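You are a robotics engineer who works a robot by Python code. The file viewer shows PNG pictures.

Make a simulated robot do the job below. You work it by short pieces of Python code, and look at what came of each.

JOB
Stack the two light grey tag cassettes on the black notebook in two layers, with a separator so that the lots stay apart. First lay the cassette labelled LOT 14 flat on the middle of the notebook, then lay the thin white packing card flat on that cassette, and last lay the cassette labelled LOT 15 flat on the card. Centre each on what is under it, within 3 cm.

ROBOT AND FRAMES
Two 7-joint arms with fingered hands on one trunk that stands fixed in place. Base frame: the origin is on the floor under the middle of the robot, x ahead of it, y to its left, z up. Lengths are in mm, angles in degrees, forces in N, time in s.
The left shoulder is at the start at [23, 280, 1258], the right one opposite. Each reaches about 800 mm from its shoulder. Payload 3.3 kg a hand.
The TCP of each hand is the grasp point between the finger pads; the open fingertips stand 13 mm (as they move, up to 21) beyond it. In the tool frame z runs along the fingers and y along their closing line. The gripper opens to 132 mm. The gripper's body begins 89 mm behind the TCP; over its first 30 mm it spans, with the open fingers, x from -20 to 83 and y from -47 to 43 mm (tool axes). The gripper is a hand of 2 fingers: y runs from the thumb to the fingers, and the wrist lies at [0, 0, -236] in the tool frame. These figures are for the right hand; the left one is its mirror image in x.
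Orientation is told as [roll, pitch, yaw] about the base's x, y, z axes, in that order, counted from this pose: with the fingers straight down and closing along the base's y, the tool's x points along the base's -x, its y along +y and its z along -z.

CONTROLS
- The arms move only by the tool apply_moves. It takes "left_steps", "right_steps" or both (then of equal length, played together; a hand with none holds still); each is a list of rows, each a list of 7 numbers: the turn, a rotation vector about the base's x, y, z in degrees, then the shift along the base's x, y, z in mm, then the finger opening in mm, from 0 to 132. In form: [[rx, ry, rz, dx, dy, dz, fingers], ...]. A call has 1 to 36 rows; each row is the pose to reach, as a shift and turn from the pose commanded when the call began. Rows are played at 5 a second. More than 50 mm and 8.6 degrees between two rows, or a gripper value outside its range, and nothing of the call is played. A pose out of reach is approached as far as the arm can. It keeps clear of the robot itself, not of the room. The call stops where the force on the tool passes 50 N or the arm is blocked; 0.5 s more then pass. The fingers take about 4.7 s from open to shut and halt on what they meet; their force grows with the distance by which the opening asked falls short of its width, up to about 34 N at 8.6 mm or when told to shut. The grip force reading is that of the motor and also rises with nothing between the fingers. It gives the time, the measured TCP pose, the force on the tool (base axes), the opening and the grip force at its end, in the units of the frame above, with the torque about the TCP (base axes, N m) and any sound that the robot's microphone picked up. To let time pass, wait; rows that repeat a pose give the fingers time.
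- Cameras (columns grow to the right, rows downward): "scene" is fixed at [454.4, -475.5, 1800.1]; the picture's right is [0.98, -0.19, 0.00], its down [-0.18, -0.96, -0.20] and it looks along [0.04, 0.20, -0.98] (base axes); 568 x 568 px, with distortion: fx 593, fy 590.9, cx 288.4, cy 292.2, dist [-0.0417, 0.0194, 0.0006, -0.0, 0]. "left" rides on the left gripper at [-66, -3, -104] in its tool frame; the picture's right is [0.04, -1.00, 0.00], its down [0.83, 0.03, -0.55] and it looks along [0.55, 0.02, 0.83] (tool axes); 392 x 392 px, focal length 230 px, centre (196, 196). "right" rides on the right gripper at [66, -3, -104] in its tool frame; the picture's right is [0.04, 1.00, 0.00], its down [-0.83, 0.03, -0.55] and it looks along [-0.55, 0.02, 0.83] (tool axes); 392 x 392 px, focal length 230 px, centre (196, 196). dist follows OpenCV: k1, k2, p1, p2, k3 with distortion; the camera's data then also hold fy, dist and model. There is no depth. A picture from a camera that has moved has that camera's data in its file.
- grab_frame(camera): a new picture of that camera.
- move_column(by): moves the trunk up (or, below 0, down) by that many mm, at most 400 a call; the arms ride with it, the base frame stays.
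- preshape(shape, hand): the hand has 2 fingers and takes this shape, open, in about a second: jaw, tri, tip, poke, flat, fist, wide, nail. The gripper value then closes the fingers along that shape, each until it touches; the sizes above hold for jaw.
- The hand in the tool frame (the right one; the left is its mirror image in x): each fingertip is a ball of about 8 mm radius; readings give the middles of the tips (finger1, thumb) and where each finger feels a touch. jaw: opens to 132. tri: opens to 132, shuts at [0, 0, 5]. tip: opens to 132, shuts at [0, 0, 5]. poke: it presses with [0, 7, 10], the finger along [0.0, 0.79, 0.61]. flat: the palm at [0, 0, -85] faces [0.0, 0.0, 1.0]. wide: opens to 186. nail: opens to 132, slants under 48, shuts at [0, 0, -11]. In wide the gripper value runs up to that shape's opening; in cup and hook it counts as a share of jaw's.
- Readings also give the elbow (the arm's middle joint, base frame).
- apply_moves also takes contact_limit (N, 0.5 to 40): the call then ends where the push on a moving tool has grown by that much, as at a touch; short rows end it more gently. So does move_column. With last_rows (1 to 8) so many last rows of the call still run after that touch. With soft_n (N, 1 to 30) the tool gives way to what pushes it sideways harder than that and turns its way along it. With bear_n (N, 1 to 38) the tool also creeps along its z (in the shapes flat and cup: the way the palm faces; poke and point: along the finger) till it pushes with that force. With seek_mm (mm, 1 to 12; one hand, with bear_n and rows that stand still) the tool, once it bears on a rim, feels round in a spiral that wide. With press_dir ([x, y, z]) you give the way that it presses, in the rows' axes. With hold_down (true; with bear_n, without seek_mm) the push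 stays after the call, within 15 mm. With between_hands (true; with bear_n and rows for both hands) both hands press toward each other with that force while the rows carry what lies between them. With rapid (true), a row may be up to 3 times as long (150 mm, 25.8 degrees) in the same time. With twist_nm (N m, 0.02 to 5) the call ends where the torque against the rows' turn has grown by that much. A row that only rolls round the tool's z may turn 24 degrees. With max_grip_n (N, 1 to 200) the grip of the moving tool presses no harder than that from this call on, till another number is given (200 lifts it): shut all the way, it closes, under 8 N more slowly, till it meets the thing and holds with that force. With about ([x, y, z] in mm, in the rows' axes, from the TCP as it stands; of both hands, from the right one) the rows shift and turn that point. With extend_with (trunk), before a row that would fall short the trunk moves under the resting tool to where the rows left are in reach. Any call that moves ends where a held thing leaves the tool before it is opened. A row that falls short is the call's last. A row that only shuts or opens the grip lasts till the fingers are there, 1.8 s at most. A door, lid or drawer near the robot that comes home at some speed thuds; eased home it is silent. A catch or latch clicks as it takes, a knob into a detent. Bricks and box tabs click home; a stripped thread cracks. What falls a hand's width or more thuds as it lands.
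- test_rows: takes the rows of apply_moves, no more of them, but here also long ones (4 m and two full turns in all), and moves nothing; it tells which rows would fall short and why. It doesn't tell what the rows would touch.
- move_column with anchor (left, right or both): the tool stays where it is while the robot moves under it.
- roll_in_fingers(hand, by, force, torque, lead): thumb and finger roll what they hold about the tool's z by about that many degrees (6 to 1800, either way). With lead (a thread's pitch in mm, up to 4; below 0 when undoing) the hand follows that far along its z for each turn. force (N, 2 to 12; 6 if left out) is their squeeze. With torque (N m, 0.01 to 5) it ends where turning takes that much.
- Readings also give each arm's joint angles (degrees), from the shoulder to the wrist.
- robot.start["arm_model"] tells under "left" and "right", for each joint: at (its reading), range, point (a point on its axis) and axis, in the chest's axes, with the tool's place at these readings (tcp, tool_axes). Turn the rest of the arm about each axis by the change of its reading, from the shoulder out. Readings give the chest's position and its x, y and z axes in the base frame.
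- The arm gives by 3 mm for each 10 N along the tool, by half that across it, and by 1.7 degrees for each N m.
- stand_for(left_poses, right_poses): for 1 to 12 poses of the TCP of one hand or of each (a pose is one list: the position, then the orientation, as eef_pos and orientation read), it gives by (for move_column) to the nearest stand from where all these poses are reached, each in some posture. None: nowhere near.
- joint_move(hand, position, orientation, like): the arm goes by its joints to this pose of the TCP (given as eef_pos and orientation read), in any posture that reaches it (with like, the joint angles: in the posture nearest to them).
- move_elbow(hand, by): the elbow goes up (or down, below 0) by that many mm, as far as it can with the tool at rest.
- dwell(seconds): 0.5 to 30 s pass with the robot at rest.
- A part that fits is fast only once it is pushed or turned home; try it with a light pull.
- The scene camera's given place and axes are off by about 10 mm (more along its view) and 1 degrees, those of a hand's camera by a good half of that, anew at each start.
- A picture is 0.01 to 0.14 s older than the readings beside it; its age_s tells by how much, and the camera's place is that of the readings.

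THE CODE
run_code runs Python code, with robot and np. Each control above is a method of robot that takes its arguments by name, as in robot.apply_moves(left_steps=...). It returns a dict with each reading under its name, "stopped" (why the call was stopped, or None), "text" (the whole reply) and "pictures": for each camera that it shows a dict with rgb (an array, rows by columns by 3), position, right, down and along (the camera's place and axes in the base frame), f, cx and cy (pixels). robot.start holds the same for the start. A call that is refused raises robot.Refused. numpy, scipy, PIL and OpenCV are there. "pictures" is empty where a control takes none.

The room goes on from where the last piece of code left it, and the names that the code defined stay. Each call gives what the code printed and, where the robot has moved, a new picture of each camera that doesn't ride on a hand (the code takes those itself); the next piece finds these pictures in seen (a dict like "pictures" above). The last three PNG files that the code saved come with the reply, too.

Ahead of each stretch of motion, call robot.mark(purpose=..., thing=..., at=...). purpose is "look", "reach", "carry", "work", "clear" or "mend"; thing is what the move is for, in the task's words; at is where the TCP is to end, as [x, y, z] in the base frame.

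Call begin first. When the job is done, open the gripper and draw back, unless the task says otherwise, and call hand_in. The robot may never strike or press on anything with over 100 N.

Request:
begin()

```text
The code runs in /workdir/runs/start0.
time: 0.0
left_eef_pos: [282.3, -32.0, 1089.9]
left_orientation: [0.1, 0.1, 0.0]
left_wrist_force: [0.2, -0.2, -0.4]
left_moment: [-0.01, -0.03, -0.01]
left_width: 131.8
left_gripper_force: 0.1
left_shape: jaw
left_fingertips: [[-0.9, 74.0, 5.1], [0.1, -74.5, 4.6]]
left_joint angles: [120.6, -15.0, -89.2, 87.5, -83.7, 29.0, -75.7]
left_elbow: [260.6, 178.8, 1393.9]
right_eef_pos: [267.3, -363.2, 1055.7]
right_orientation: [0.0, 0.1, 0.0]
right_wrist_force: [-0.8, -0.6, -0.3]
right_moment: [-0.03, -0.02, -0.02]
right_width: 131.7
right_gripper_force: 0.0
right_shape: jaw
right_fingertips: [[0.4, 73.5, 4.8], [-0.4, -74.0, 4.4]]
right_joint angles: [-18.7, 132.7, 23.7, 137.4, -57.6, 24.4, 71.0]
right_elbow: [114.6, -486.7, 1443.5]
trunk travel left (down, up): [-539.0, 222.0]
chest position: [6.2, -2.6, 1257.8]
chest axes: [[0.9999, 0.0, -0.015], [0.0, 1.0, 0.0021], [0.015, -0.0021, 0.9999]]
at 0 s; pictures: scene
```

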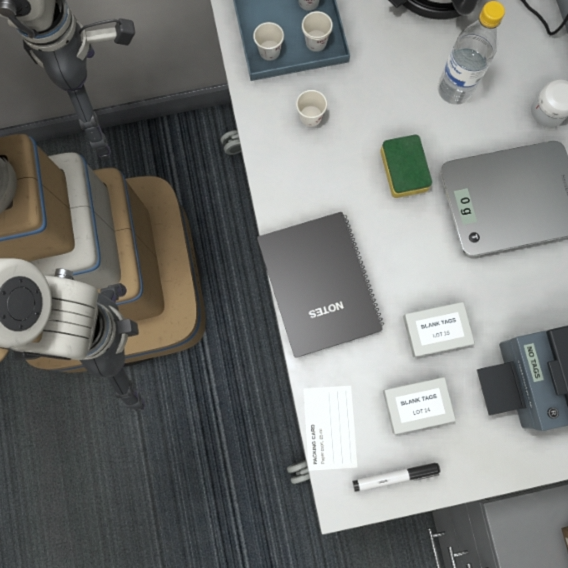

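```python
import numpy as np, cv2, os
from PIL import Image
s=robot.start
for k,v in s.items():
    if k not in('pictures','text'): print(k,v)
print({k:{a:b for a,b in v.items() if a!='rgb'} for k,v in s['pictures'].items()})
sc=s['pictures']['scene']
im=Image.fromarray(sc['rgb'])
im.crop((240,190,520,540)).resize((1120,1400),Image.LANCZOS).save('a.png')
L=robot.grab_frame(camera='left');R=robot.grab_frame(camera='right')
for n,r in(('left',L),('right',R)):
    p=r['pictures'][n]
    print({a:b for a,b in p.items() if a!='rgb'})
    Image.fromarray(p['rgb']).resize((784,784),Image.LANCZOS).save(n+'.png')
```

```text
stopped None
time 0.0
left_eef_pos [282.3, -32.0, 1089.9]
left_orientation [0.1, 0.1, 0.0]
left_wrist_force [0.2, -0.2, -0.4]
left_moment [-0.01, -0.03, -0.01]
left_width 131.8
left_gripper_force 0.1
left_shape jaw
left_fingertips [[-0.9, 74.0, 5.1], [0.1, -74.5, 4.6]]
left_joint angles [120.6, -15.0, -89.2, 87.5, -83.7, 29.0, -75.7]
left_elbow [260.6, 178.8, 1393.9]
right_eef_pos [267.3, -363.2, 1055.7]
right_orientation [0.0, 0.1, 0.0]
right_wrist_force [-0.8, -0.6, -0.3]
right_moment [-0.03, -0.02, -0.02]
right_width 131.7
right_gripper_force 0.0
right_shape jaw
right_fingertips [[0.4, 73.5, 4.8], [-0.4, -74.0, 4.4]]
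right_joint angles [-18.7, 132.7, 23.7, 137.4, -57.6, 24.4, 71.0]
right_elbow [114.6, -486.7, 1443.5]
trunk travel left (down, up) [-539.0, 222.0]
chest position [6.2, -2.6, 1257.8]
chest axes [[0.9999, 0.0, -0.015], [0.0, 1.0, 0.0021], [0.015, -0.0021, 0.9999]]
arm_model {'left': {'at': [120.59, -15.0, -89.18, 87.48, -83.72, 28.97, -75.68], 'range': [[-66.0, 170.0], [-23.0, 147.0], [-147.0, 147.0], [2.0, 144.0], [-84.0, 84.0], [-115.0, 115.0], [-172.0, 172.0]], 'point': [[16.4, 216.8, 0.5], [16.4, 282.8, 0.3], [88.9, 260.3, 43.5], [251.6, 180.4, 141.0], [237.2, -19.0, 136.1], [271.4, -27.7, 74.7], [272.3, -27.8, 19.8]], 'axis': [[0.0, -1.0, 0.0021], [-0.5113, 0.0018, 0.8594], [-0.8301, 0.2578, -0.4945], [0.5081, -0.0157, -0.8612], [-0.8394, 0.2151, -0.4992], [0.2474, 0.9689, 0.0014], [-0.0168, 0.0029, 0.9999]], 'slides': [False, False, False, False, False, False, False], 'tcp': [275.4, -28.4, -161.6], 'tool_axes': [[-0.9999, 0.0002, -0.0168], [0.0002, 1.0, -0.0029], [0.0168, -0.0029, -0.9999]]}, 'right': {'at': [-18.7, 132.73, 23.73, 137.36, -57.61, 24.39, 70.97], 'range': [[-66.0, 170.0], [-23.0, 147.0], [-147.0, 147.0], [2.0, 144.0], [-84.0, 84.0], [-115.0, 115.0], [-172.0, 172.0]], 'point': [[16.4, -211.5, 1.4], [16.4, -277.6, 1.5], [35.2, -341.7, 57.8], [106.4, -483.4, 188.9], [228.2, -348.3, 105.6], [256.9, -358.1, 41.7], [257.8, -358.3, -13.3]], 'axis': [[0.0, -1.0, 0.0021], [-0.9481, 0.0007, 0.318], [0.2157, -0.7333, 0.6448], [-0.1677, 0.6227, 0.7643], [0.8538, -0.2958, 0.4284], [0.3264, 0.9452, 0.0023], [0.0168, -0.0034, -0.9999]], 'slides': [False, False, False, False, False, False, False], 'tcp': [260.9, -358.9, -194.7], 'tool_axes': [[-0.9999, 0.0003, -0.0168], [0.0004, 1.0, -0.0034], [0.0168, -0.0034, -0.9999]]}}
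{'scene': {'position': array([ 454.4, -475.5, 1800.1]), 'right': array([ 0.9825, -0.1861,  0.    ]), 'down': array([-0.1824, -0.9629, -0.1987]), 'along': array([ 0.037 ,  0.1952, -0.9801]), 'f': 593.0, 'cx': 288.4, 'cy': 292.2, 'fy': 590.9, 'dist': array([-0.0417,  0.0194,  0.0006, -0.    ,  0.    ]), 'model': 'radial', 'age_s': 0.027}, 'right': {'position': array([ 200.4, -367.9, 1159.7]), 'right': array([-4.070e-02,  9.992e-01,  6.000e-04]), 'down': array([0.8336, 0.0337, 0.5514]), 'along': array([ 0.5509,  0.0229, -0.8343]), 'f': 230.0, 'cx': 196.0, 'cy': 196.0, 'age_s': 0.031}, 'left': {'position': array([ 348.6,  -36.1, 1193.5]), 'right': array([-0.0406, -0.9992, -0.0022]), 'down': array([-0.8321,  0.0326,  0.5537]), 'along': array([-0.5531,  0.0244, -0.8328]), 'f': 230.0, 'cx': 196.0, 'cy': 196.0, 'age_s': 0.042}}
{'position': array([ 348.6,  -36.1, 1193.5]), 'right': array([-0.0406, -0.9992, -0.0022]), 'down': array([-0.8321,  0.0326,  0.5537]), 'along': array([-0.5531,  0.0244, -0.8328]), 'f': 230.0, 'cx': 196.0, 'cy': 196.0, 'age_s': 0.042}
{'position': array([ 200.4, -367.9, 1159.7]), 'right': array([-4.070e-02,  9.992e-01,  6.000e-04]), 'down': array([0.8336, 0.0337, 0.5514]), 'along': array([ 0.5509,  0.0229, -0.8343]), 'f': 230.0, 'cx': 196.0, 'cy': 196.0, 'age_s': 0.031}
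at 0 s; pictures: a.png, left.png, right.png
```

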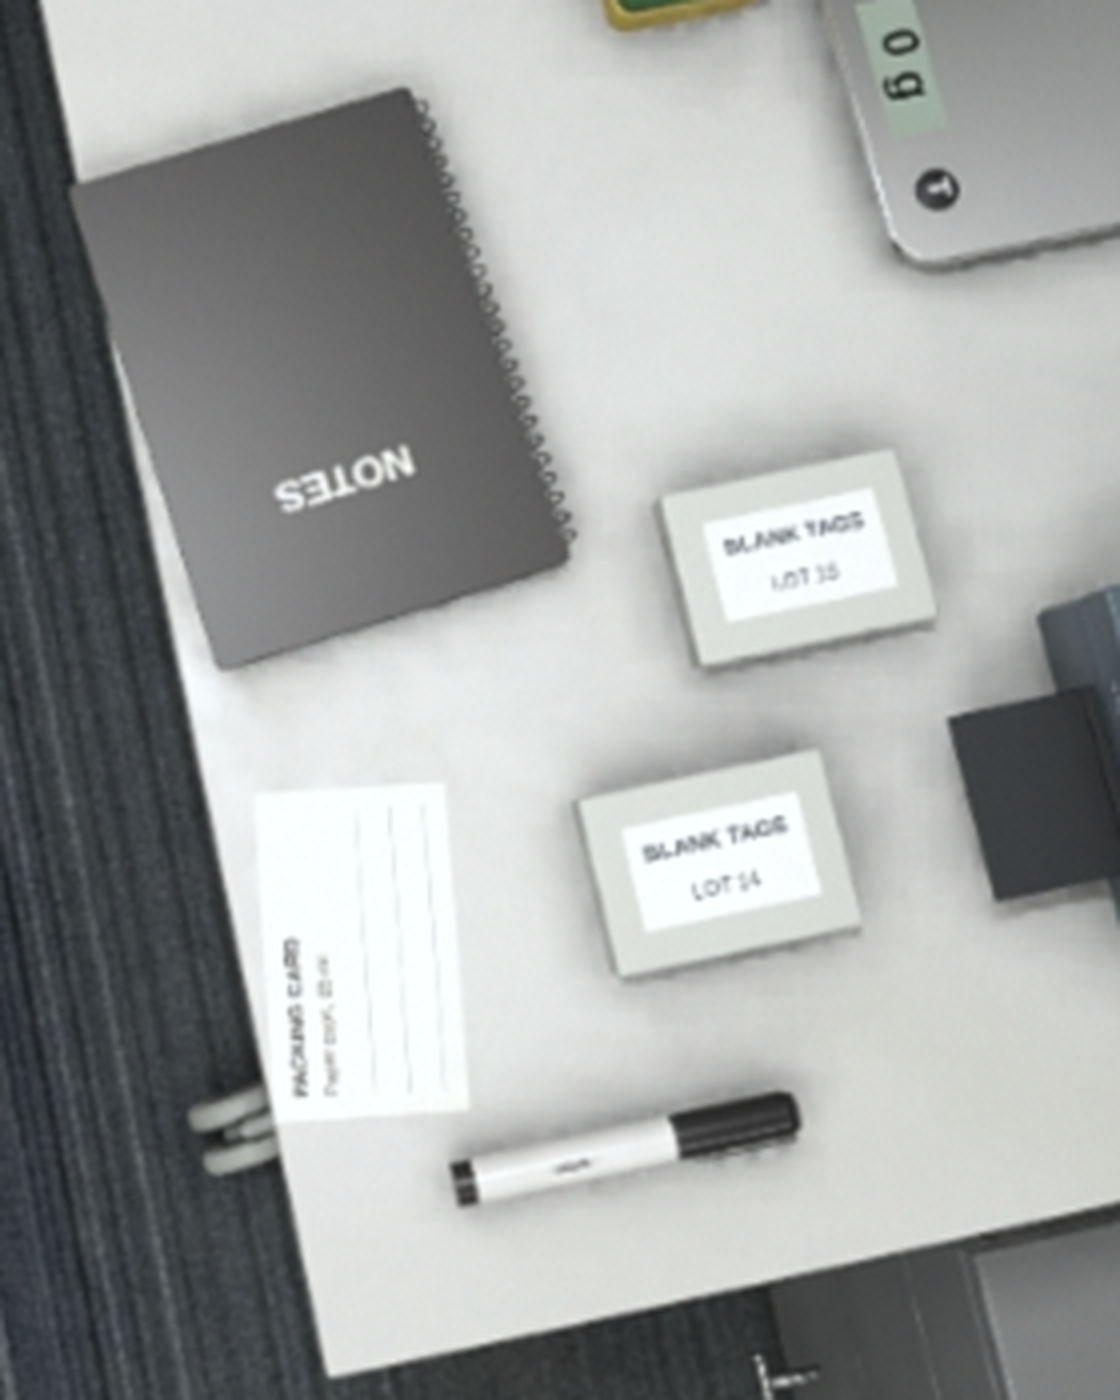

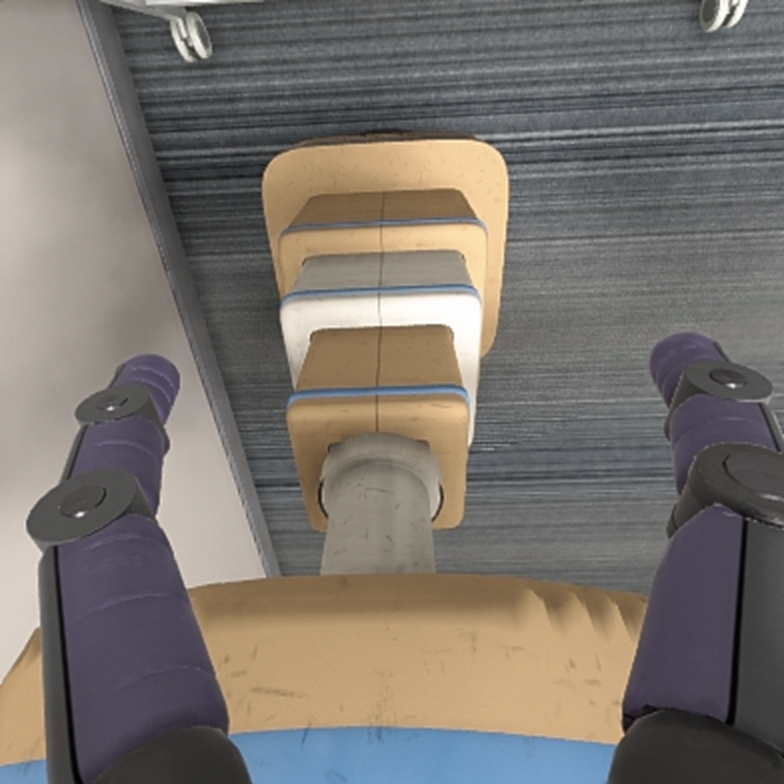

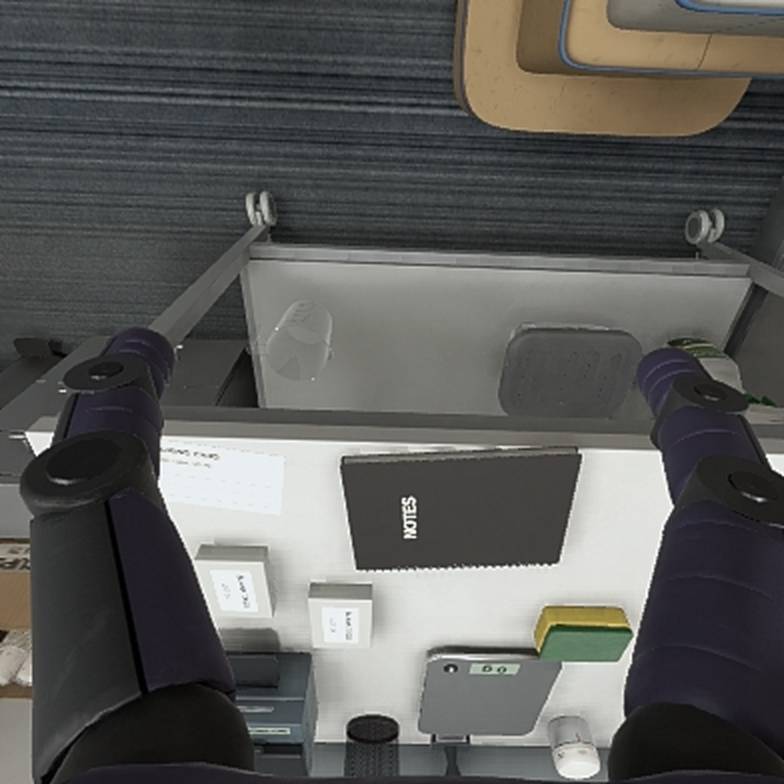

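```python
from scipy.spatial.transform import Rotation as Rot, Slerp
def grab(cam,n=1):
    acc=None
    for i in range(n):
        p=robot.grab_frame(camera=cam)['pictures'][cam]
        acc=p['rgb'].astype(float) if acc is None else acc+p['rgb']
    p=dict(p);p['rgb']=(acc/n).round().astype(np.uint8);return p
def K(p): return np.array([[p['f'],0,p['cx']],[0,p.get('fy',p['f']),p['cy']],[0,0,1.]])
def ray(p,uv):
    d=p.get('dist',np.zeros(5))
    x=cv2.undistortPoints(np.array([[uv]],float),K(p),np.array(d,float))[0,0]
    v=x[0]*np.array(p['right'])+x[1]*np.array(p['down'])+np.array(p['along'])
    return np.array(p['position'],float),v/np.linalg.norm(v)
def onz(p,uv,z):
    o,v=ray(p,uv);return o+v*(z-o[2])/v[2]
def proj(p,X):
    X=np.atleast_2d(np.array(X,float))-p['position']
    c=np.stack([X@p['right'],X@p['down'],X@p['along']],1)
    return cv2.projectPoints(c,np.zeros(3),np.zeros(3),K(p),np.array(p.get('dist',np.zeros(5)),float))[0][:,0]
def tri(*obs):
    A=np.zeros((3,3));b=np.zeros(3);rs=[]
    for p,uv in obs:
        o,v=ray(p,uv);M=np.eye(3)-np.outer(v,v);A+=M;b+=M@o;rs.append((o,M))
    X=np.linalg.solve(A,b);return X,[round(float(np.linalg.norm(M@(X-o))),1) for o,M in rs]
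def crop(p,box,sc,name,grid=10):
    x0,y0,x1,y1=box
    a=cv2.resize(p['rgb'][y0:y1,x0:x1],None,fx=sc,fy=sc,interpolation=cv2.INTER_CUBIC).copy()
    if grid:
        for x in range((x0//grid+1)*grid,x1,grid):
            X=int((x-x0+.5)*sc);cv2.line(a,(X,0),(X,8),(255,0,0),1);cv2.putText(a,str(x),(X-12,20),0,.4,(255,0,0),1)
        for y in range((y0//grid+1)*grid,y1,grid):
            Y=int((y-y0+.5)*sc);cv2.line(a,(0,Y),(8,Y),(255,0,0),1);cv2.putText(a,str(y),(10,Y+4),0,.4,(255,0,0),1)
    Image.fromarray(a).save(name)
S0=grab('scene',4);R0=grab('right',4)
crop(S0,(370,290,490,450),8,'a.png')
crop(R0,(70,205,210,335),8,'b.png')
crop(R0,(160,205,320,340),7,'c.png')
print(robot.grab_frame(camera='right')['text'])
```

```text
taken
at 0 s; pictures: a.png, b.png, c.png
```

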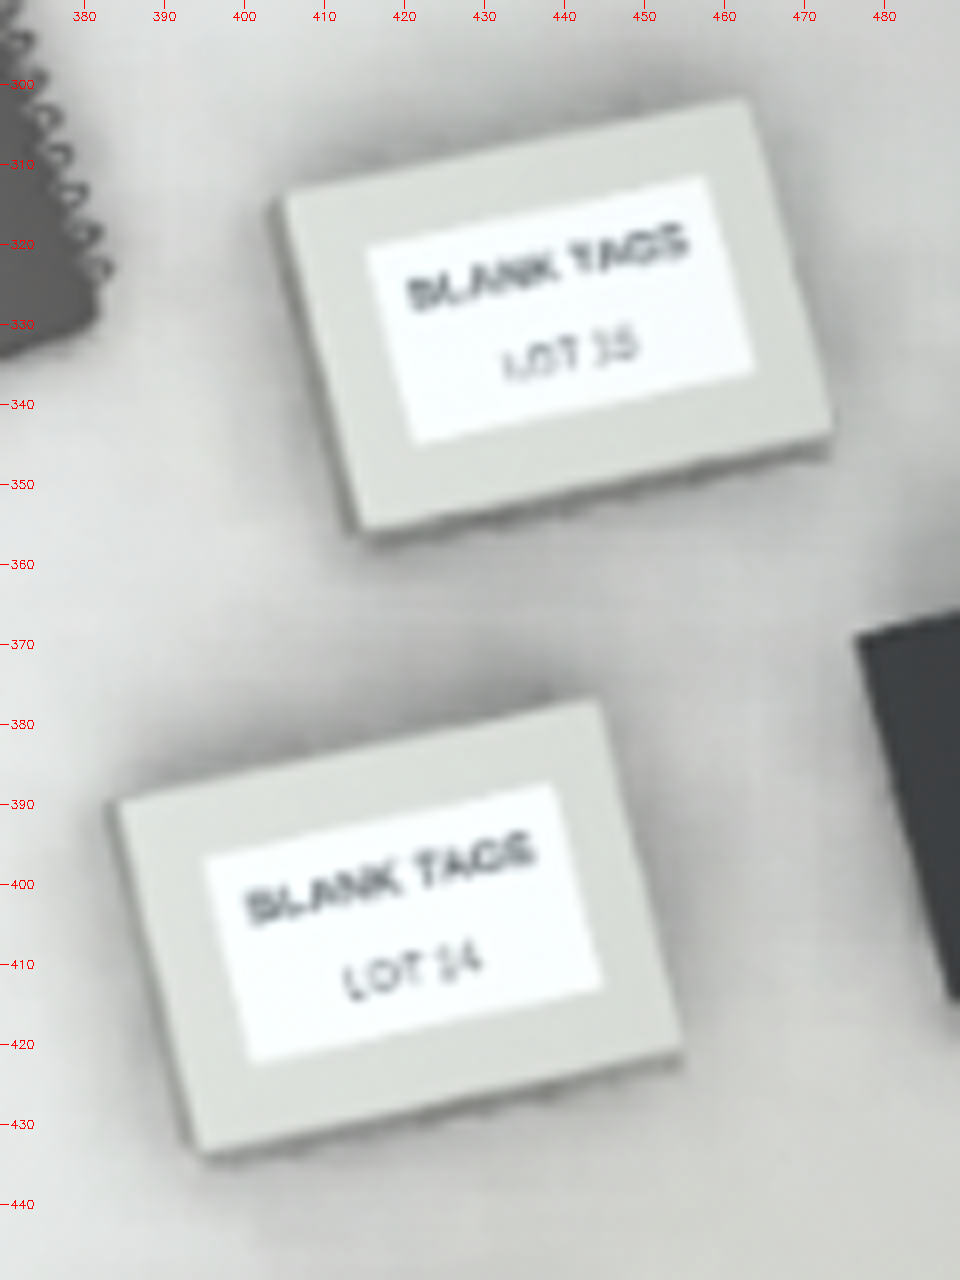

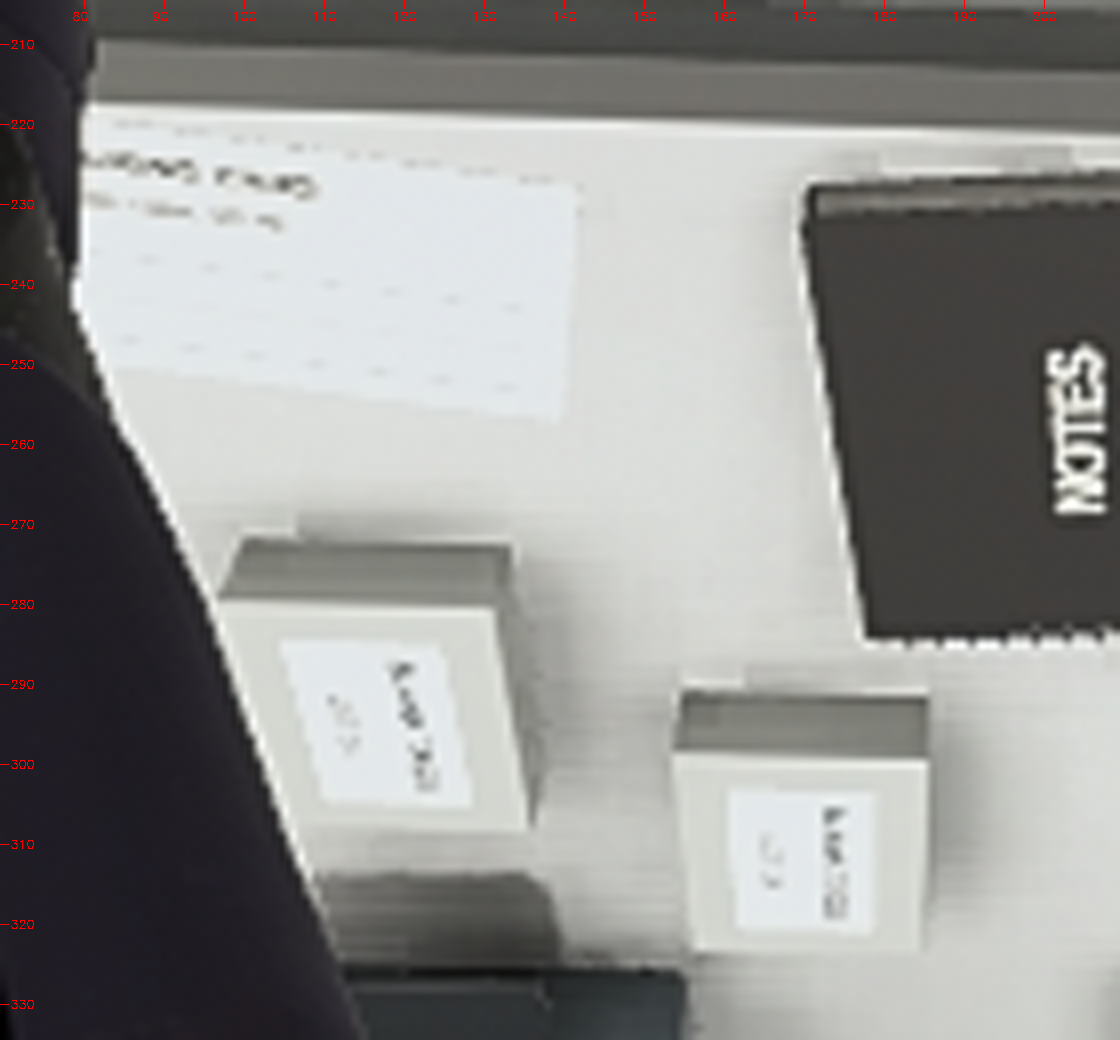

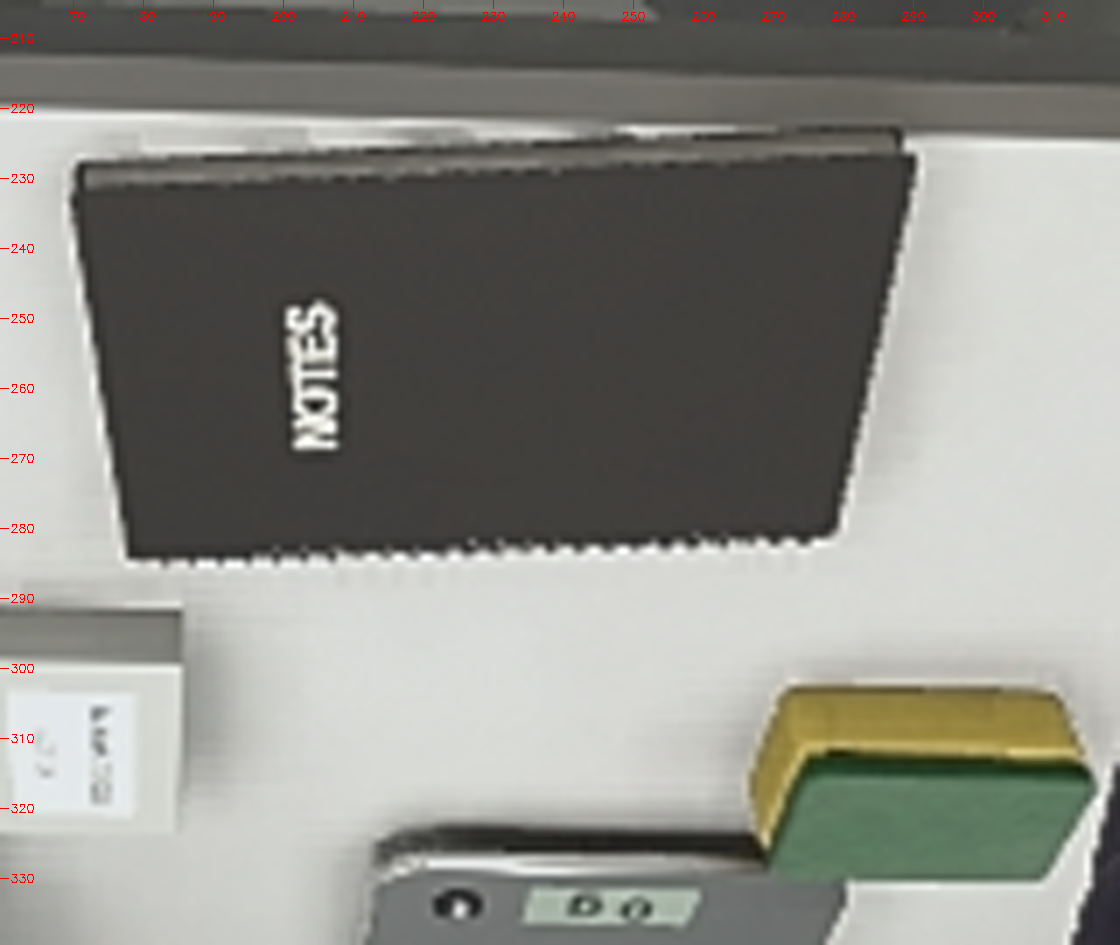

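```python
def c2(x,y,x0,y0,sc): return (x/sc+x0-.5,y/sc+y0-.5)
A=lambda x,y:c2(x,y,370,290,8);B=lambda x,y:c2(x,y,70,205,8);C=lambda x,y:c2(x,y,160,205,7);D=lambda x,y:c2(x,y,240,190,4)
pairs={
'15 near +y':(A(283,194),B(929,758)),'15 near -y':(A(362,531),B(673,750)),'15 far +y':(A(748,97),B(922,952)),'15 far -y':(A(835,432),B(693,950)),
'14 near +y':(A(117,802),B(493,607)),'14 near -y':(A(199,1154),B(217,599)),'14 far +y':(A(598,697),B(530,829)),
'card near +y':(D(254,794),B(578,186)),'card far +y':(D(444,783),B(560,421)),
'nb near +y':(D(70,187),C(917,155)),'nb near -y':(D(221,672),C(70,192)),'nb far -y':(D(571,561),C(129,560)),'nb far +y':(D(410,86),C(838,537))}
for k,(a,b) in pairs.items():
    X,e=tri((S0,a),(R0,b));print(k,X.round(1),e)
crop(S0,(285,370,385,490),9,'a.png')
```

```text
15 near +y [ 664.9 -365.2  867. ] [6.3, 6.3]
15 near -y [ 664.4 -434.1  867. ] [6.8, 6.8]
15 far +y [ 760.4 -364.7  869.5] [7.3, 7.3]
15 far -y [ 760.1 -433.2  870.5] [7.1, 7.1]
14 near +y [ 605.1 -476.2  866.8] [6.4, 6.4]
14 near -y [ 605.3 -544.8  866.7] [6.8, 6.8]
14 far +y [ 701.5 -475.3  868.6] [7.6, 7.6]
card near +y [ 482.2 -448.6  845.8] [5.9, 5.9]
card far +y [ 557.2 -458.9  848. ] [6.2, 6.2]
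nb near +y [ 457.8 -188.6  856.1] [4.1, 4.1]
nb near -y [ 479.1 -398.5  857.2] [4.7, 4.7]
nb far -y [ 625.  -382.6  859.1] [6.1, 6.1]
nb far +y [ 604.5 -173.2  858.9] [4.7, 4.7]
at 0 s; pictures: a.png
```

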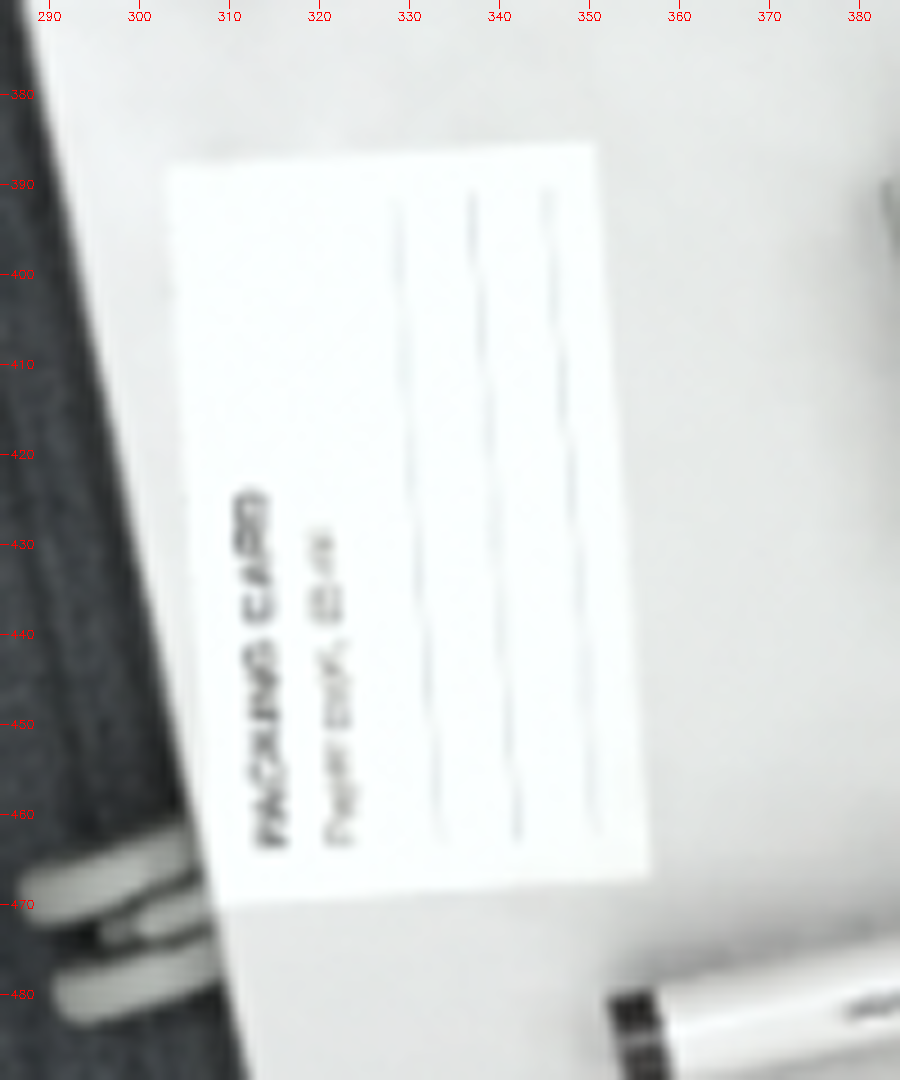

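```python
H=np.diag([-1.,1,-1])
def RM(o): return Rot.from_euler('xyz',o,degrees=True).as_matrix()@H
def OR(R): return Rot.from_matrix(R@H).as_euler('xyz',degrees=True)
def tool(tilt,yaw,spin=0):
    return Rot.from_euler('z',yaw,degrees=True).as_matrix()@Rot.from_euler('y',-tilt,degrees=True).as_matrix()@H@Rot.from_euler('z',spin,degrees=True).as_matrix()
for name,p in (('14',[653,-510,862]),('15',[712,-399,862]),('nb',[541,-286,872]),('card',[511,-517,859])):
  for t in (0,20,35,50):
    for sp in (0,180):
        try:
            r=robot.stand_for(right_poses=[list(p)+[float(x) for x in OR(tool(t,0,sp))]])
            print(name,t,sp,r['text'])
        except Exception as e: print(name,t,sp,e)
E=lambda x,y:c2(x,y,285,370,9)
for uv in (E(164,163),E(596,142),E(652,878),E(216,908),D(331,1378),D(42,0),D(450,1162),D(458,1206),D(800,1110),D(948,717),D(997,900)):
    print(np.round(uv,1),onz(S0,uv,846).round(1))
```

```text
14 0 0 by: None
14 0 180 by: None
14 20 0 by: None
14 20 180 by: None
14 35 0 by: -200.0
14 35 180 by: -200.0
14 50 0 by: -300.0
14 50 180 by: -300.0
15 0 0 by: None
15 0 180 by: None
15 20 0 by: None
15 20 180 by: None
15 35 0 by: None
15 35 180 by: None
15 50 0 by: -300.0
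15 50 180 by: -300.0
nb 0 0 by: -200.0
nb 0 180 by: -200.0
nb 20 0 by: -100.0
nb 20 180 by: -100.0
nb 35 0 by: 0.0
nb 35 180 by: 0.0
nb 50 0 by: 0.0
nb 50 180 by: 0.0
card 0 0 by: -200.0
card 0 180 by: -200.0
card 20 0 by: -200.0
card 20 180 by: -200.0
card 35 0 by: -100.0
card 35 180 by: -100.0
card 50 0 by: -100.0
card 50 180 by: -100.0
[302.7 387.6] [ 483.9 -442.4  846. ]
[350.7 385.3] [ 559.7 -453.1  846. ]
[356.9 467.1] [ 543.3 -578.6  846. ]
[308.5 470.4] [ 468.4 -569.4  846. ]
[322.2 534. ] [ 470.9 -665.8  846. ]
[250.  189.5] [459.5 -97.2 846. ]
[352. 480.] [ 531.8 -596.2  846. ]
[354. 491.] [ 531.4 -612.9  846. ]
[439.5 467. ] [ 669.7 -603.   846. ]
[476.5 368.8] [ 763.9 -465.4  846. ]
[488.8 414.5] [ 765.4 -539.4  846. ]
at 0 s; pictures: scene
```

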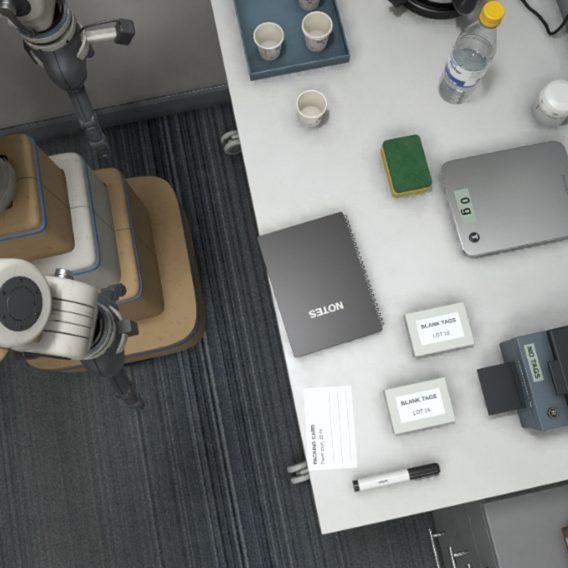

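```python
from scipy.optimize import least_squares
AM=robot.start['arm_model']['right']
q0=np.array(AM['at']);RG=np.array(AM['range']);PT=np.array(AM['point']);AX=np.array(AM['axis']);AX/=np.linalg.norm(AX,axis=1)[:,None]
CP=np.array(robot.start['chest position']);CA=np.array(robot.start['chest axes']).T
def fk(q,dz=0):
    R=np.eye(3);t=np.zeros(3);pts=[]
    for i in range(7):
        pts.append(R@PT[i]+t)
        Ri=Rot.from_rotvec(AX[i]*np.radians(q[i]-q0[i])).as_matrix()
        t=R@(PT[i]-Ri@PT[i])+t;R=R@Ri
    p=R@np.array(AM['tcp'])+t;Rt=R@np.array(AM['tool_axes']).T
    c=CP+[0,0,dz]
    return CA@p+c,CA@Rt,np.array(pts)@CA.T+c
def ik(p,R,qs,dz):
    def f(q):
        a,b,_=fk(q,dz)
        return np.r_[a-p,300*Rot.from_matrix(b@R.T).as_rotvec(),0.01*(q-qs)]
    r=least_squares(f,np.clip(qs,RG[:,0]+3.1,RG[:,1]-3.1),bounds=(RG[:,0]+3,RG[:,1]-3),max_nfev=60)
    return r.x,np.linalg.norm(r.fun[:6])
seq=[('pre14',[610,-510,930],tool(40,0,180)),('14',[650,-510,864],tool(40,0,180)),('nb',[538,-286,875],tool(40,6,180)),
('card0',[513,-500,862],tool(25,-7,180)),('card1',[506,-500,862],tool(15,-90,180)),('prepinch',[390,-500,846],tool(90,0,-90)),('pinch',[436,-500,846],tool(90,0,-90)),
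('lay',[480,-292,880],tool(90,6,-90)),('back',[430,-297,880],tool(90,6,-90)),('pre15',[660,-399,940],tool(50,0,180)),('15',[707,-399,862],tool(50,0,180)),('top',[536,-286,895],tool(50,6,180))]
for dz in (-220,-260):
    q=q0.copy();print(dz)
    for n,p,R in seq:
        q,e=ik(np.array(p,float),R,q,dz);print(n,q.round(),round(e,1),fk(q,dz)[2][3].round())
print(robot.stand_for(right_poses=[list(p)+[float(x) for x in OR(R)] for n,p,R in seq])['text'])
```

```text
-220
pre14 [ -43.  144.    9.   67.  -14.   27. -132.] 0.0 [ 209. -448. 1190.]
14 [ -63.  144.   23.   51.  -17.   27. -137.] 0.0 [ 251. -442. 1123.]
nb [ -45.  144.   40.  109.  -40.   -9. -118.] 0.0 [ 215. -437. 1193.]
card0 [ -41.  133.   26.   83.  -47.   18. -139.] 0.0 [ 180. -485. 1175.]
card1 [-59. 144.  48.  60. -81.  17. -73.] 40.7 [ 246. -434. 1147.]
prepinch [ -44.   38.   33.  122.   -2.    1. -132.] 0.0 [-114. -471.  864.]
pinch [ -32.   42.   26.  117.   -2.   -3. -132.] 0.0 [ -70. -483.  850.]
lay [  -8.   20.   -1.  133.   -2.  -33. -160.] 0.0 [   9. -379.  763.]
back [ -20.   21.    2.  141.   -1.  -30. -159.] 3.1 [ -45. -385.  774.]
pre15 [  96.   44.  -72.   66.  -63.  -21. -169.] 0.0 [ 248. -464. 1068.]
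15 [  95.   36.  -93.   50.  -43.   -8. -169.] 0.0 [ 275. -428. 1054.]
top [ 103.   53.  -90.  116.  -67.  -30. -129.] 0.0 [ 218. -494. 1082.]
-260
pre14 [ -41.  144.   14.   62.  -22.   32. -137.] 0.0 [ 204. -446. 1158.]
14 [ -60.  144.   30.   47.  -27.   30. -145.] 0.0 [ 248. -440. 1095.]
nb [ -41.  144.   43.  108.  -44.   -3. -118.] 0.0 [ 202. -436. 1170.]
card0 [ -38.  135.   27.   80.  -51.   23. -141.] 0.0 [ 175. -477. 1151.]
card1 [-52. 144.  44.  63. -81.  20. -72.] 51.4 [ 232. -436. 1131.]
prepinch [ -44.   38.   41.  128.   -9.   -4. -126.] 0.0 [-114. -474.  827.]
pinch [ -33.   43.   33.  122.   -8.   -8. -127.] 0.0 [ -68. -491.  817.]
lay [  -3.   20.    3.  138.  -10.  -42. -153.] 0.0 [  35. -380.  724.]
back [ -14.   27.    2.  141.   -1.  -33. -153.] 25.0 [ -16. -412.  740.]
pre15 [ 103.   42.  -74.   61.  -67.  -18. -169.] 0.0 [ 251. -454. 1055.]
15 [ 100.   35.  -93.   47.  -48.   -7. -169.] 0.0 [ 275. -423. 1036.]
top [ 111.   51.  -91.  114.  -71.  -24. -126.] 0.0 [ 215. -489. 1069.]
by: -200.0
at 0 s; pictures: scene
```

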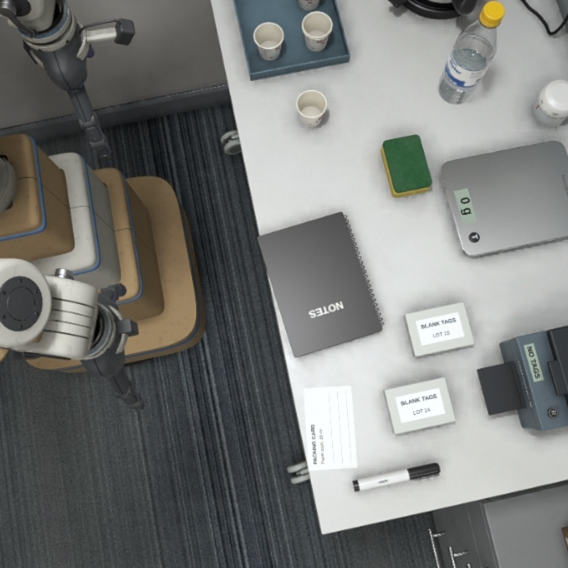

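```python
KX=np.array([[[0,-a[2],a[1]],[a[2],0,-a[0]],[-a[1],a[0],0]] for a in AX]);KX2=KX@KX
TA=np.array(AM['tool_axes']).T;TP=np.array(AM['tcp'])
def fkb(Q,dz):
    n=len(Q);R=np.tile(CA,(n,1,1));t=np.tile(CP+[0,0,dz],(n,1));P=[];W=[]
    for i in range(7):
        P.append(R@PT[i]+t);W.append(R@AX[i])
        a=np.radians(Q[:,i]-q0[i])[:,None,None]
        Ri=np.eye(3)+np.sin(a)*KX[i]+(1-np.cos(a))*KX2[i]
        t=t+np.einsum('nij,nj->ni',R,PT[i]-Ri@PT[i]);R=R@Ri
    return R@TP+t,R@TA,np.stack(P,1),np.stack(W,1)
def ikb(p,R,Q,dz,it=80,cen=0.):
    Q=Q.copy();mid=RG.mean(1);hw=(RG[:,1]-RG[:,0])/2
    for k in range(it):
        a,b,P,W=fkb(Q,dz)
        e=np.c_[p-a,300*Rot.from_matrix(R@b.transpose(0,2,1)).as_rotvec()]
        J=np.concatenate([np.cross(W,a[:,None]-P),300*W],2).transpose(0,2,1)
        Jp=J.transpose(0,2,1)@np.linalg.inv(J@J.transpose(0,2,1)+100*np.eye(6))
        d=np.degrees(np.einsum('nij,nj->ni',Jp,e))
        if cen and k<it-3:
            g=-cen*((Q-mid)/hw)**5
            d+=g-np.einsum('nij,nj->ni',Jp@J,g)
        d*=np.minimum(1,15/np.abs(d).max(1).clip(1e-9))[:,None]
        Q=np.clip(Q+d,RG[:,0],RG[:,1])
    a,b,P,W=fkb(Q,dz);e=np.c_[p-a,300*Rot.from_matrix(R@b.transpose(0,2,1)).as_rotvec()]
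    return Q,np.linalg.norm(e,axis=1),P
marg=lambda Q:np.minimum(Q-RG[:,0],RG[:,1]-Q).min(1)
rng=np.random.default_rng(0)
def best(n,p,R,dz):
    Q,e,P=ikb(np.array(p,float),R,rng.uniform(RG[:,0],RG[:,1],(300,7)),dz,cen=5)
    out=n+': '
    for br in (Q[:,1]<90,Q[:,1]>=90):
        m=np.where((e<1)&br,marg(Q),-1);i=m.argmax()
        out+=f'| {m[i]:.0f} {Q[i].round().astype(int)} el{P[i,3].round().astype(int)}' if m[i]>=0 else '| none'
    print(out)
seq2=seq+[('pinch+90',[436,-500,846],tool(90,0,90)),('lay+90',[480,-292,880],tool(90,6,90)),('14s0',[650,-510,864],tool(35,0,0)),('15s0',[707,-399,862],tool(45,0,0)),('cardY40',[513,-500,862],tool(30,40,180)),('cardY-43',[506,-500,862],tool(30,-43,180))]
for n,p,R in seq2: best(n,p,R,-200)
```

```text
pre14: | 23 [ 74  15  17  55  61 -92   6] el[ 298 -362 1005]| 9 [ -48  138   24   66  -27   22 -143] el[ 208 -468 1186]
14: | 42 [ 66  24  23  44 -39 -73  97] el[ 271 -410  974]| 2 [ -64  145   17   52   -9   26 -131] el[ 255 -439 1138]
nb: | 25 [ 114   46 -109  107  -59  -18 -127] el[ 231 -471 1136]| 7 [ -53  140   48  109  -45  -14 -121] el[ 224 -451 1184]
card0: | 23 [119   2 117  80  61   8 -77] el[ 284 -314 1185]| 14 [ -43  133   23   84  -42   17 -137] el[ 184 -485 1190]
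card1: | 22 [112   7 125  44  62  50  29] el[ 295 -338 1149]| none
prepinch: | 26 [ -20   13   53  118  -45    0 -146] el[ -58 -369  791]| 9 [ 157   92  131  115   75   -7 -116] el[  28 -571 1024]
pinch: | 31 [ -34   79  -18  111   53   -7 -116] el[   8 -564  991]| 6 [ 164   96  137  111   60   -9 -114] el[  28 -568 1004]
lay: | 15 [  30   59  -79  129   63  -32 -152] el[ 113 -516  910]| none
back: | 5 [ -21   17    4  139   -4  -26 -162] el[ -56 -365  790]| none
pre15: | 33 [ 62  11  22  70 -51 -82 117] el[ 283 -347  944]| 3 [ -53  144   34   76  -26    2 -133] el[ 234 -437 1186]
15: | 44 [ 62  22  -4  50 -40 -54 124] el[ 275 -385  954]| none
top: | 27 [ 112   52 -108  117  -55  -30 -127] el[ 214 -491 1125]| 10 [ -50  137   44  118  -38  -27 -121] el[ 209 -466 1186]
pinch+90: | 32 [ -7  12  53 112 -52  -6  29] el[   4 -360  778]| 6 [164  96 137 111  60  -9  66] el[  28 -568 1004]
lay+90: | 15 [ 39  60 -91 129  69 -32  29] el[ 130 -517  924]| none
14s0: | 36 [  70   22   22   39  -21  -79 -100] el[ 281 -398  990]| none
15s0: | 41 [ 67  18   1  43 -35 -61 -66] el[ 287 -371  972]| none
cardY40: | 10 [ 108   54 -106   45  -74   31  136] el[ 210 -499 1108]| 9 [-57 126  40  59 -48  43 158] el[ 191 -505 1139]
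cardY-43: | 8 [117 -15 117  92  44   7 -40] el[ 286 -231 1175]| 7 [-48 140  33  89 -59   1 -95] el[ 214 -456 1192]
at 0 s; pictures: none, as the robot has not moved
```

```python
seq=[('pre14',[590,-510,950],tool(45,0,180)),('14',[646,-510,866],tool(45,0,180)),('up',[630,-490,920],tool(45,0,180)),('nb',[534,-286,877],tool(45,6,180)),('up',[520,-300,940],tool(45,0,180)),
('card0',[513,-520,862],tool(20,-45,180)),('card1',[500,-505,862],tool(20,40,180)),('up',[440,-505,920],tool(40,0,120)),('prepinch',[385,-490,846],tool(90,-10,90)),('pinch',[436,-500,846],tool(90,-10,90)),('up',[436,-480,900],tool(90,-10,90)),
('lay',[480,-292,880],tool(90,6,90)),('back',[440,-297,880],tool(90,6,90)),('up',[450,-320,980],tool(80,6,110)),('pre15',[660,-399,940],tool(50,0,180)),('15',[705,-399,864],tool(50,0,180)),('top',[536,-286,895],tool(50,6,180))]
for dz in (-140,-190):
    print(dz)
    Q,e,P=ikb(np.array(seq[0][1],float),seq[0][2],np.array([[66.,24,0,50,-20,-73,97]]),dz,cen=5)
    qs=Q[0].copy();print(qs.round())
    for (n0,p0,R0_),(n1,p1,R1) in zip(seq[:-1],seq[1:]):
        sl=Slerp([0,1],Rot.from_matrix([R0_,R1]));mm=99;ee=0
        for t in np.linspace(0,1,12)[1:]:
            Q,e,P=ikb(np.array(p0)*(1-t)+np.array(p1)*t,sl(t).as_matrix(),Q,dz,it=12,cen=3);mm=min(mm,marg(Q)[0]);ee=max(ee,e[0])
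        print(n1,Q[0].round(),round(mm),round(ee,1),P[0,3].round())
    T=np.linspace(0,1,8)[:,None]
    a,b,P,W=fkb(q0*(1-T)+qs*T,dz);print(a.round(),P[:,3].round())
```

```text
-140
[ 58.  10.  48.  78. -40. -94.  81.]
14 [ 54.  18.  33.  54. -28. -68.  81.] 23 0.0 [ 255. -383.  974.]
up [ 55.  13.  36.  68. -34. -82.  86.] 33 0.0 [ 264. -362.  975.]
nb [ 29. -15.  24. 113. -31. -95.  90.] 8 0.0 [ 181. -217.  881.]
up [  33.   -2.    6.  120.   -2. -106.   86.] 9 0.0 [ 200. -274.  886.]
card0 [  46.   23.    5.   78.   12. -108.  106.] 4 0.0 [ 232. -397.  950.]
card1 [  57.   17.   42.   65.  -15. -115.   25.] 0 3.2 [ 261. -382.  983.]
up [  45.    2.   52.  115.   -5. -115.  -18.] 0 30.4 [ 237. -310.  921.]
prepinch [  74.    2.  137.  116.   30. -115. -161.] 0 76.0 [ 295. -309. 1015.]
pinch [  82.    5.  142.  108.   23. -114. -162.] 0 65.0 [ 304. -325. 1053.]
up [  88.   -3.  134.  121.   28. -115. -158.] 0 4.4 [ 313. -283. 1083.]
lay [  93.  -21.  147.  120.   30. -113. -172.] 0 11.9 [ 301. -191. 1105.]
back [  89.  -22.  147.  127.   28. -115. -171.] 0 48.8 [ 297. -185. 1086.]
up [ 116.  -23.  147.  144.  -12. -105. -110.] 0 42.2 [ 280. -181. 1215.]
pre15 [ 52.   7.  23.  76. -28. -78.  94.] 0 125.1 [ 264. -324.  958.]
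15 [ 54.  11.  14.  52. -18. -57.  90.] 30 0.0 [ 267. -340.  969.]
top [ 29. -18.  28. 116. -34. -92.  88.] 5 0.0 [ 179. -203.  883.]
[[ 264. -361.  918.]
 [ 408. -363. 1014.]
 [ 483. -436. 1152.]
 [ 484. -561. 1244.]
 [ 460. -683. 1232.]
 [ 469. -735. 1133.]
 [ 526. -675. 1016.]
 [ 590. -510.  950.]] [[ 115. -486. 1304.]
 [  67. -538. 1249.]
 [  45. -567. 1172.]
 [  54. -570. 1090.]
 [  93. -546. 1019.]
 [ 152. -499.  974.]
 [ 218. -431.  961.]
 [ 272. -350.  982.]]
-190
[  64.   11.   45.   78.  -35. -100.   79.]
14 [ 59.  17.  34.  58. -28. -76.  80.] 17 0.0 [ 267. -380.  943.]
up [ 62.  13.  36.  68. -32. -88.  84.] 27 0.0 [ 278. -361.  952.]
nb [  35.  -13.   20.  115.  -21. -103.   84.] 10 0.0 [ 206. -222.  848.]
up [  41.    2.    2.  119.    5. -115.   84.] 0 0.0 [ 233. -291.  865.]
card0 [  52.   25.    3.   78.   10. -114.  107.] 0 18.5 [ 246. -404.  926.]
card1 [  62.   18.   38.   66.  -11. -115.   24.] 0 41.6 [ 271. -388.  958.]
up [  49.    8.   45.  116.   -1. -115.  -15.] 0 80.5 [ 249. -339.  893.]
prepinch [  70.   -7.  120.  126.   44. -115. -155.] 0 95.3 [ 292. -267.  954.]
pinch [  86.   -1.  133.  118.   25. -115. -155.] 0 81.8 [ 312. -298. 1027.]
up [  90.  -10.  123.  129.   29. -115. -149.] 0 0.5 [ 313. -251. 1048.]
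lay [ 102.  -23.  147.  129.   26. -111. -167.] 0 15.5 [ 296. -181. 1099.]
back [  99.  -23.  147.  136.   22. -115. -163.] 0 43.5 [ 297. -181. 1083.]
up [ 125.  -23.  147.  144.  -31. -103.  -91.] 0 62.7 [ 263. -181. 1203.]
pre15 [ 59.   8.  23.  74. -36. -84. 102.] 0 138.8 [ 280. -330.  939.]
15 [ 58.  12.  13.  56. -22. -63.  96.] 31 0.0 [ 275. -346.  937.]
top [  36.  -18.   26.  118.  -28. -101.   84.] 5 0.0 [ 206. -204.  854.]
[[ 264. -361.  868.]
 [ 412. -364.  971.]
 [ 485. -439. 1120.]
 [ 479. -568. 1218.]
 [ 450. -693. 1208.]
 [ 461. -743. 1110.]
 [ 524. -678. 1001.]
 [ 590. -510.  950.]] [[ 115. -486. 1254.]
 [  66. -538. 1200.]
 [  43. -567. 1124.]
 [  55. -570. 1043.]
 [  98. -547.  975.]
 [ 162. -500.  936.]
 [ 230. -434.  931.]
 [ 284. -354.  961.]]
at 0 s; pictures: none, as the robot has not moved
```

```python
seq=[('pre14',[570,-510,950],tool(38,0,0)),('14',[646,-510,866],tool(38,0,0)),('up',[630,-490,920],tool(38,0,0)),('nb',[534,-286,877],tool(38,6,0)),('up',[520,-300,940],tool(38,6,0)),
('card0',[513,-500,866],tool(22,35,0)),('card1',[500,-505,866],tool(22,-48,0)),('up',[440,-505,920],tool(45,-20,60)),('prepinch',[385,-500,846],tool(90,0,90)),('pinch',[436,-500,846],tool(90,0,90)),('up',[436,-480,900],tool(90,0,90)),
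('lay',[480,-292,880],tool(90,6,90)),('back',[440,-297,880],tool(90,6,90)),('up',[450,-320,980],tool(70,6,60)),('pre15',[650,-399,940],tool(42,0,0)),('15',[705,-399,866],tool(42,0,0)),('top',[536,-286,897],tool(42,6,0))]
def simseq(seq,dz,qi):
    Q,e,P=ikb(np.array(seq[0][1],float),seq[0][2],np.array([qi],float),dz,cen=5)
    qs=Q[0].copy();print(dz,qs.round(),e.round(1))
    for (n0,p0,R0_),(n1,p1,R1) in zip(seq[:-1],seq[1:]):
        sl=Slerp([0,1],Rot.from_matrix([R0_,R1]));mm=99;ee=0
        for t in np.linspace(0,1,12)[1:]:
            Q,e,P=ikb(np.array(p0)*(1-t)+np.array(p1)*t,sl(t).as_matrix(),Q,dz,it=12,cen=3);mm=min(mm,marg(Q)[0]);ee=max(ee,e[0])
        print(n1,Q[0].round(),round(mm),round(ee,1),P[0,3].round())
    return qs
for dz in (-140,-180):
    qs=simseq(seq,dz,[110,45,-100,60,-55,-10,30])
    T=np.linspace(0,1,8)[:,None]
    a,b,P,W=fkb(q0*(1-T)+qs*T,dz);print(a.round())
```

```text
-140 [103.  61. -92.  71. -63.  -4.   9.] [0.]
14 [ 90.  39. -93.  29. -50.   8.  -6.] 22 0.0 [ 267. -441. 1114.]
up [ 94.  46. -84.  47. -60.  -4.  -1.] 24 0.0 [ 244. -471. 1136.]
nb [ 90.  48. -87. 104. -66. -28.  44.] 18 0.0 [ 239. -477. 1118.]
up [107.  50. -97. 109. -69. -18.  51.] 15 0.0 [ 222. -486. 1175.]
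card0 [ 103.   51. -110.   48.  -69.   26.  -33.] 15 0.0 [ 224. -490. 1153.]
card1 [ 103.   48. -105.   71.  -80.  -11.   70.] 4 0.0 [ 233. -479. 1158.]
up [104.  83. -96. 122. -69. -33. 112.] 5 0.0 [  85. -566. 1130.]
prepinch [  26.   78. -108.  101.   84.   -7.   68.] 0 0.0 [  53. -559. 1035.]
pinch [  6.  75. -70.  98.  65.  -5.  68.] 3 0.0 [  42. -554. 1017.]
up [ -2.  82. -58. 113.  62. -11.  62.] 20 0.0 [  35. -565. 1054.]
lay [  7.  50. -54. 119.  49. -20.  29.] 23 0.0 [  62. -487.  915.]
back [ -4.  51. -49. 126.  51. -16.  24.] 18 0.0 [  25. -492.  917.]
up [ 42.  79. -44. 144. -31. -55.  78.] 0 12.0 [  86. -563. 1077.]
pre15 [ 88.  41. -68.  60. -64. -22.   7.] 4 0.0 [ 259. -453. 1117.]
15 [ 86.  21. -78.  15. -47.  -5. -12.] 13 0.1 [ 305. -357. 1103.]
top [ 83.  49. -74. 107. -71. -33.  42.] 13 0.0 [ 233. -482. 1098.]
[[ 264. -361.  918.]
 [ 318. -422.  946.]
 [ 351. -479.  953.]
 [ 381. -514.  937.]
 [ 420. -522.  911.]
 [ 469. -511.  895.]
 [ 522. -500.  904.]
 [ 570. -510.  950.]]
-180 [112.  59. -96.  68. -67.  -0.  10.] [0.]
14 [ 96.  39. -97.  30. -54.   9.  -4.] 18 0.0 [ 267. -440. 1098.]
up [102.  44. -89.  44. -64.  -1.  -0.] 20 0.0 [ 247. -463. 1122.]
nb [100.  47. -92. 105. -69. -22.  49.] 15 0.0 [ 239. -474. 1114.]
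up [ 117.   49. -101.  108.  -70.  -11.   53.] 14 0.0 [ 216. -481. 1167.]
card0 [ 110.   49. -116.   46.  -72.   30.  -33.] 12 0.0 [ 225. -483. 1138.]
card1 [ 112.   47. -112.   71.  -82.   -5.   71.] 2 0.0 [ 231. -473. 1148.]
up [ 118.   81. -101.  122.  -77.  -27.  116.] 3 0.0 [  90. -564. 1107.]
prepinch [  47.   84. -126.  111.   82.   -7.   65.] 2 0.0 [  48. -568. 1031.]
pinch [ 19.  82. -83. 106.  66.  -9.  68.] 4 0.0 [  47. -565. 1016.]
up [ 13.  90. -72. 120.  63. -15.  63.] 18 0.0 [  37. -571. 1052.]
lay [ 15.  55. -61. 126.  53. -27.  28.] 17 0.0 [  83. -504.  900.]
back [  1.  55. -52. 133.  54. -23.  21.] 11 0.0 [  40. -506.  894.]
up [ 67.  74. -48. 144. -67. -48. 110.] 0 34.2 [ 122. -554. 1056.]
pre15 [ 97.  41. -77.  58. -66. -16.  11.] 2 0.0 [ 260. -448. 1112.]
15 [ 92.  22. -86.  20. -51.  -1.  -5.] 18 0.0 [ 303. -364. 1087.]
top [ 96.  49. -83. 108. -72. -26.  48.] 12 0.0 [ 234. -481. 1101.]
[[ 264. -361.  878.]
 [ 318. -426.  909.]
 [ 350. -483.  916.]
 [ 381. -514.  900.]
 [ 423. -516.  876.]
 [ 474. -502.  867.]
 [ 526. -493.  888.]
 [ 570. -510.  950.]]
at 0 s; pictures: none, as the robot has not moved
```

```python
Q,e,P=ikb(np.array([565,-510,1110.]),tool(40,0,0),np.array([[103.,58,-92,71,-63,-4,9]]),0,cen=1);print(Q.round(),e)
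robot.mark(purpose='reach',thing='cassette LOT 14',at=[646,-510,866])
r=robot.joint_move(hand='right',position=[565,-510,1110],orientation=[0,-40,0],like=[float(x) for x in Q[0]])
print(r['text'])
R1=grab('right',3);S1=grab('scene',3)
crop(R1,(0,0,392,392),3,'a.png',20)
```

```text
[[105.  63. -90.  74. -64.  -5.  10.]] [3.64158292e-09]
time: 4.4
left_eef_pos: [282.0, -32.0, 1089.8]
left_orientation: [0.1, 0.1, 0.0]
left_wrist_force: [-0.1, 0.0, -0.2]
left_moment: [-0.01, -0.04, 0.0]
left_width: 131.8
left_gripper_force: 0.1
left_shape: jaw
left_fingertips: [[-0.9, 74.0, 5.1], [0.1, -74.5, 4.6]]
left_joint angles: [120.5, -14.9, -88.9, 87.8, -83.9, 28.9, -75.5]
left_elbow: [260.6, 178.8, 1393.9]
right_eef_pos: [564.0, -509.0, 1109.7]
right_orientation: [-0.1, -39.7, 0.1]
right_wrist_force: [0.5, -0.4, 0.2]
right_moment: [0.01, 0.02, -0.05]
right_width: 131.7
right_gripper_force: 0.1
right_shape: jaw
right_fingertips: [[0.4, 73.5, 4.8], [-0.4, -74.0, 4.4]]
right_joint angles: [103.8, 63.4, -86.7, 75.7, -66.8, -6.5, 10.5]
right_elbow: [175.4, -528.6, 1295.5]
trunk travel left (down, up): [-539.0, 222.0]
chest position: [8.0, -3.1, 1257.0]
chest axes: [[0.9999, 0.0, -0.0157], [0.0, 1.0, 0.0026], [0.0157, -0.0026, 0.9999]]
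at 4 s; pictures: scene, a.png
```

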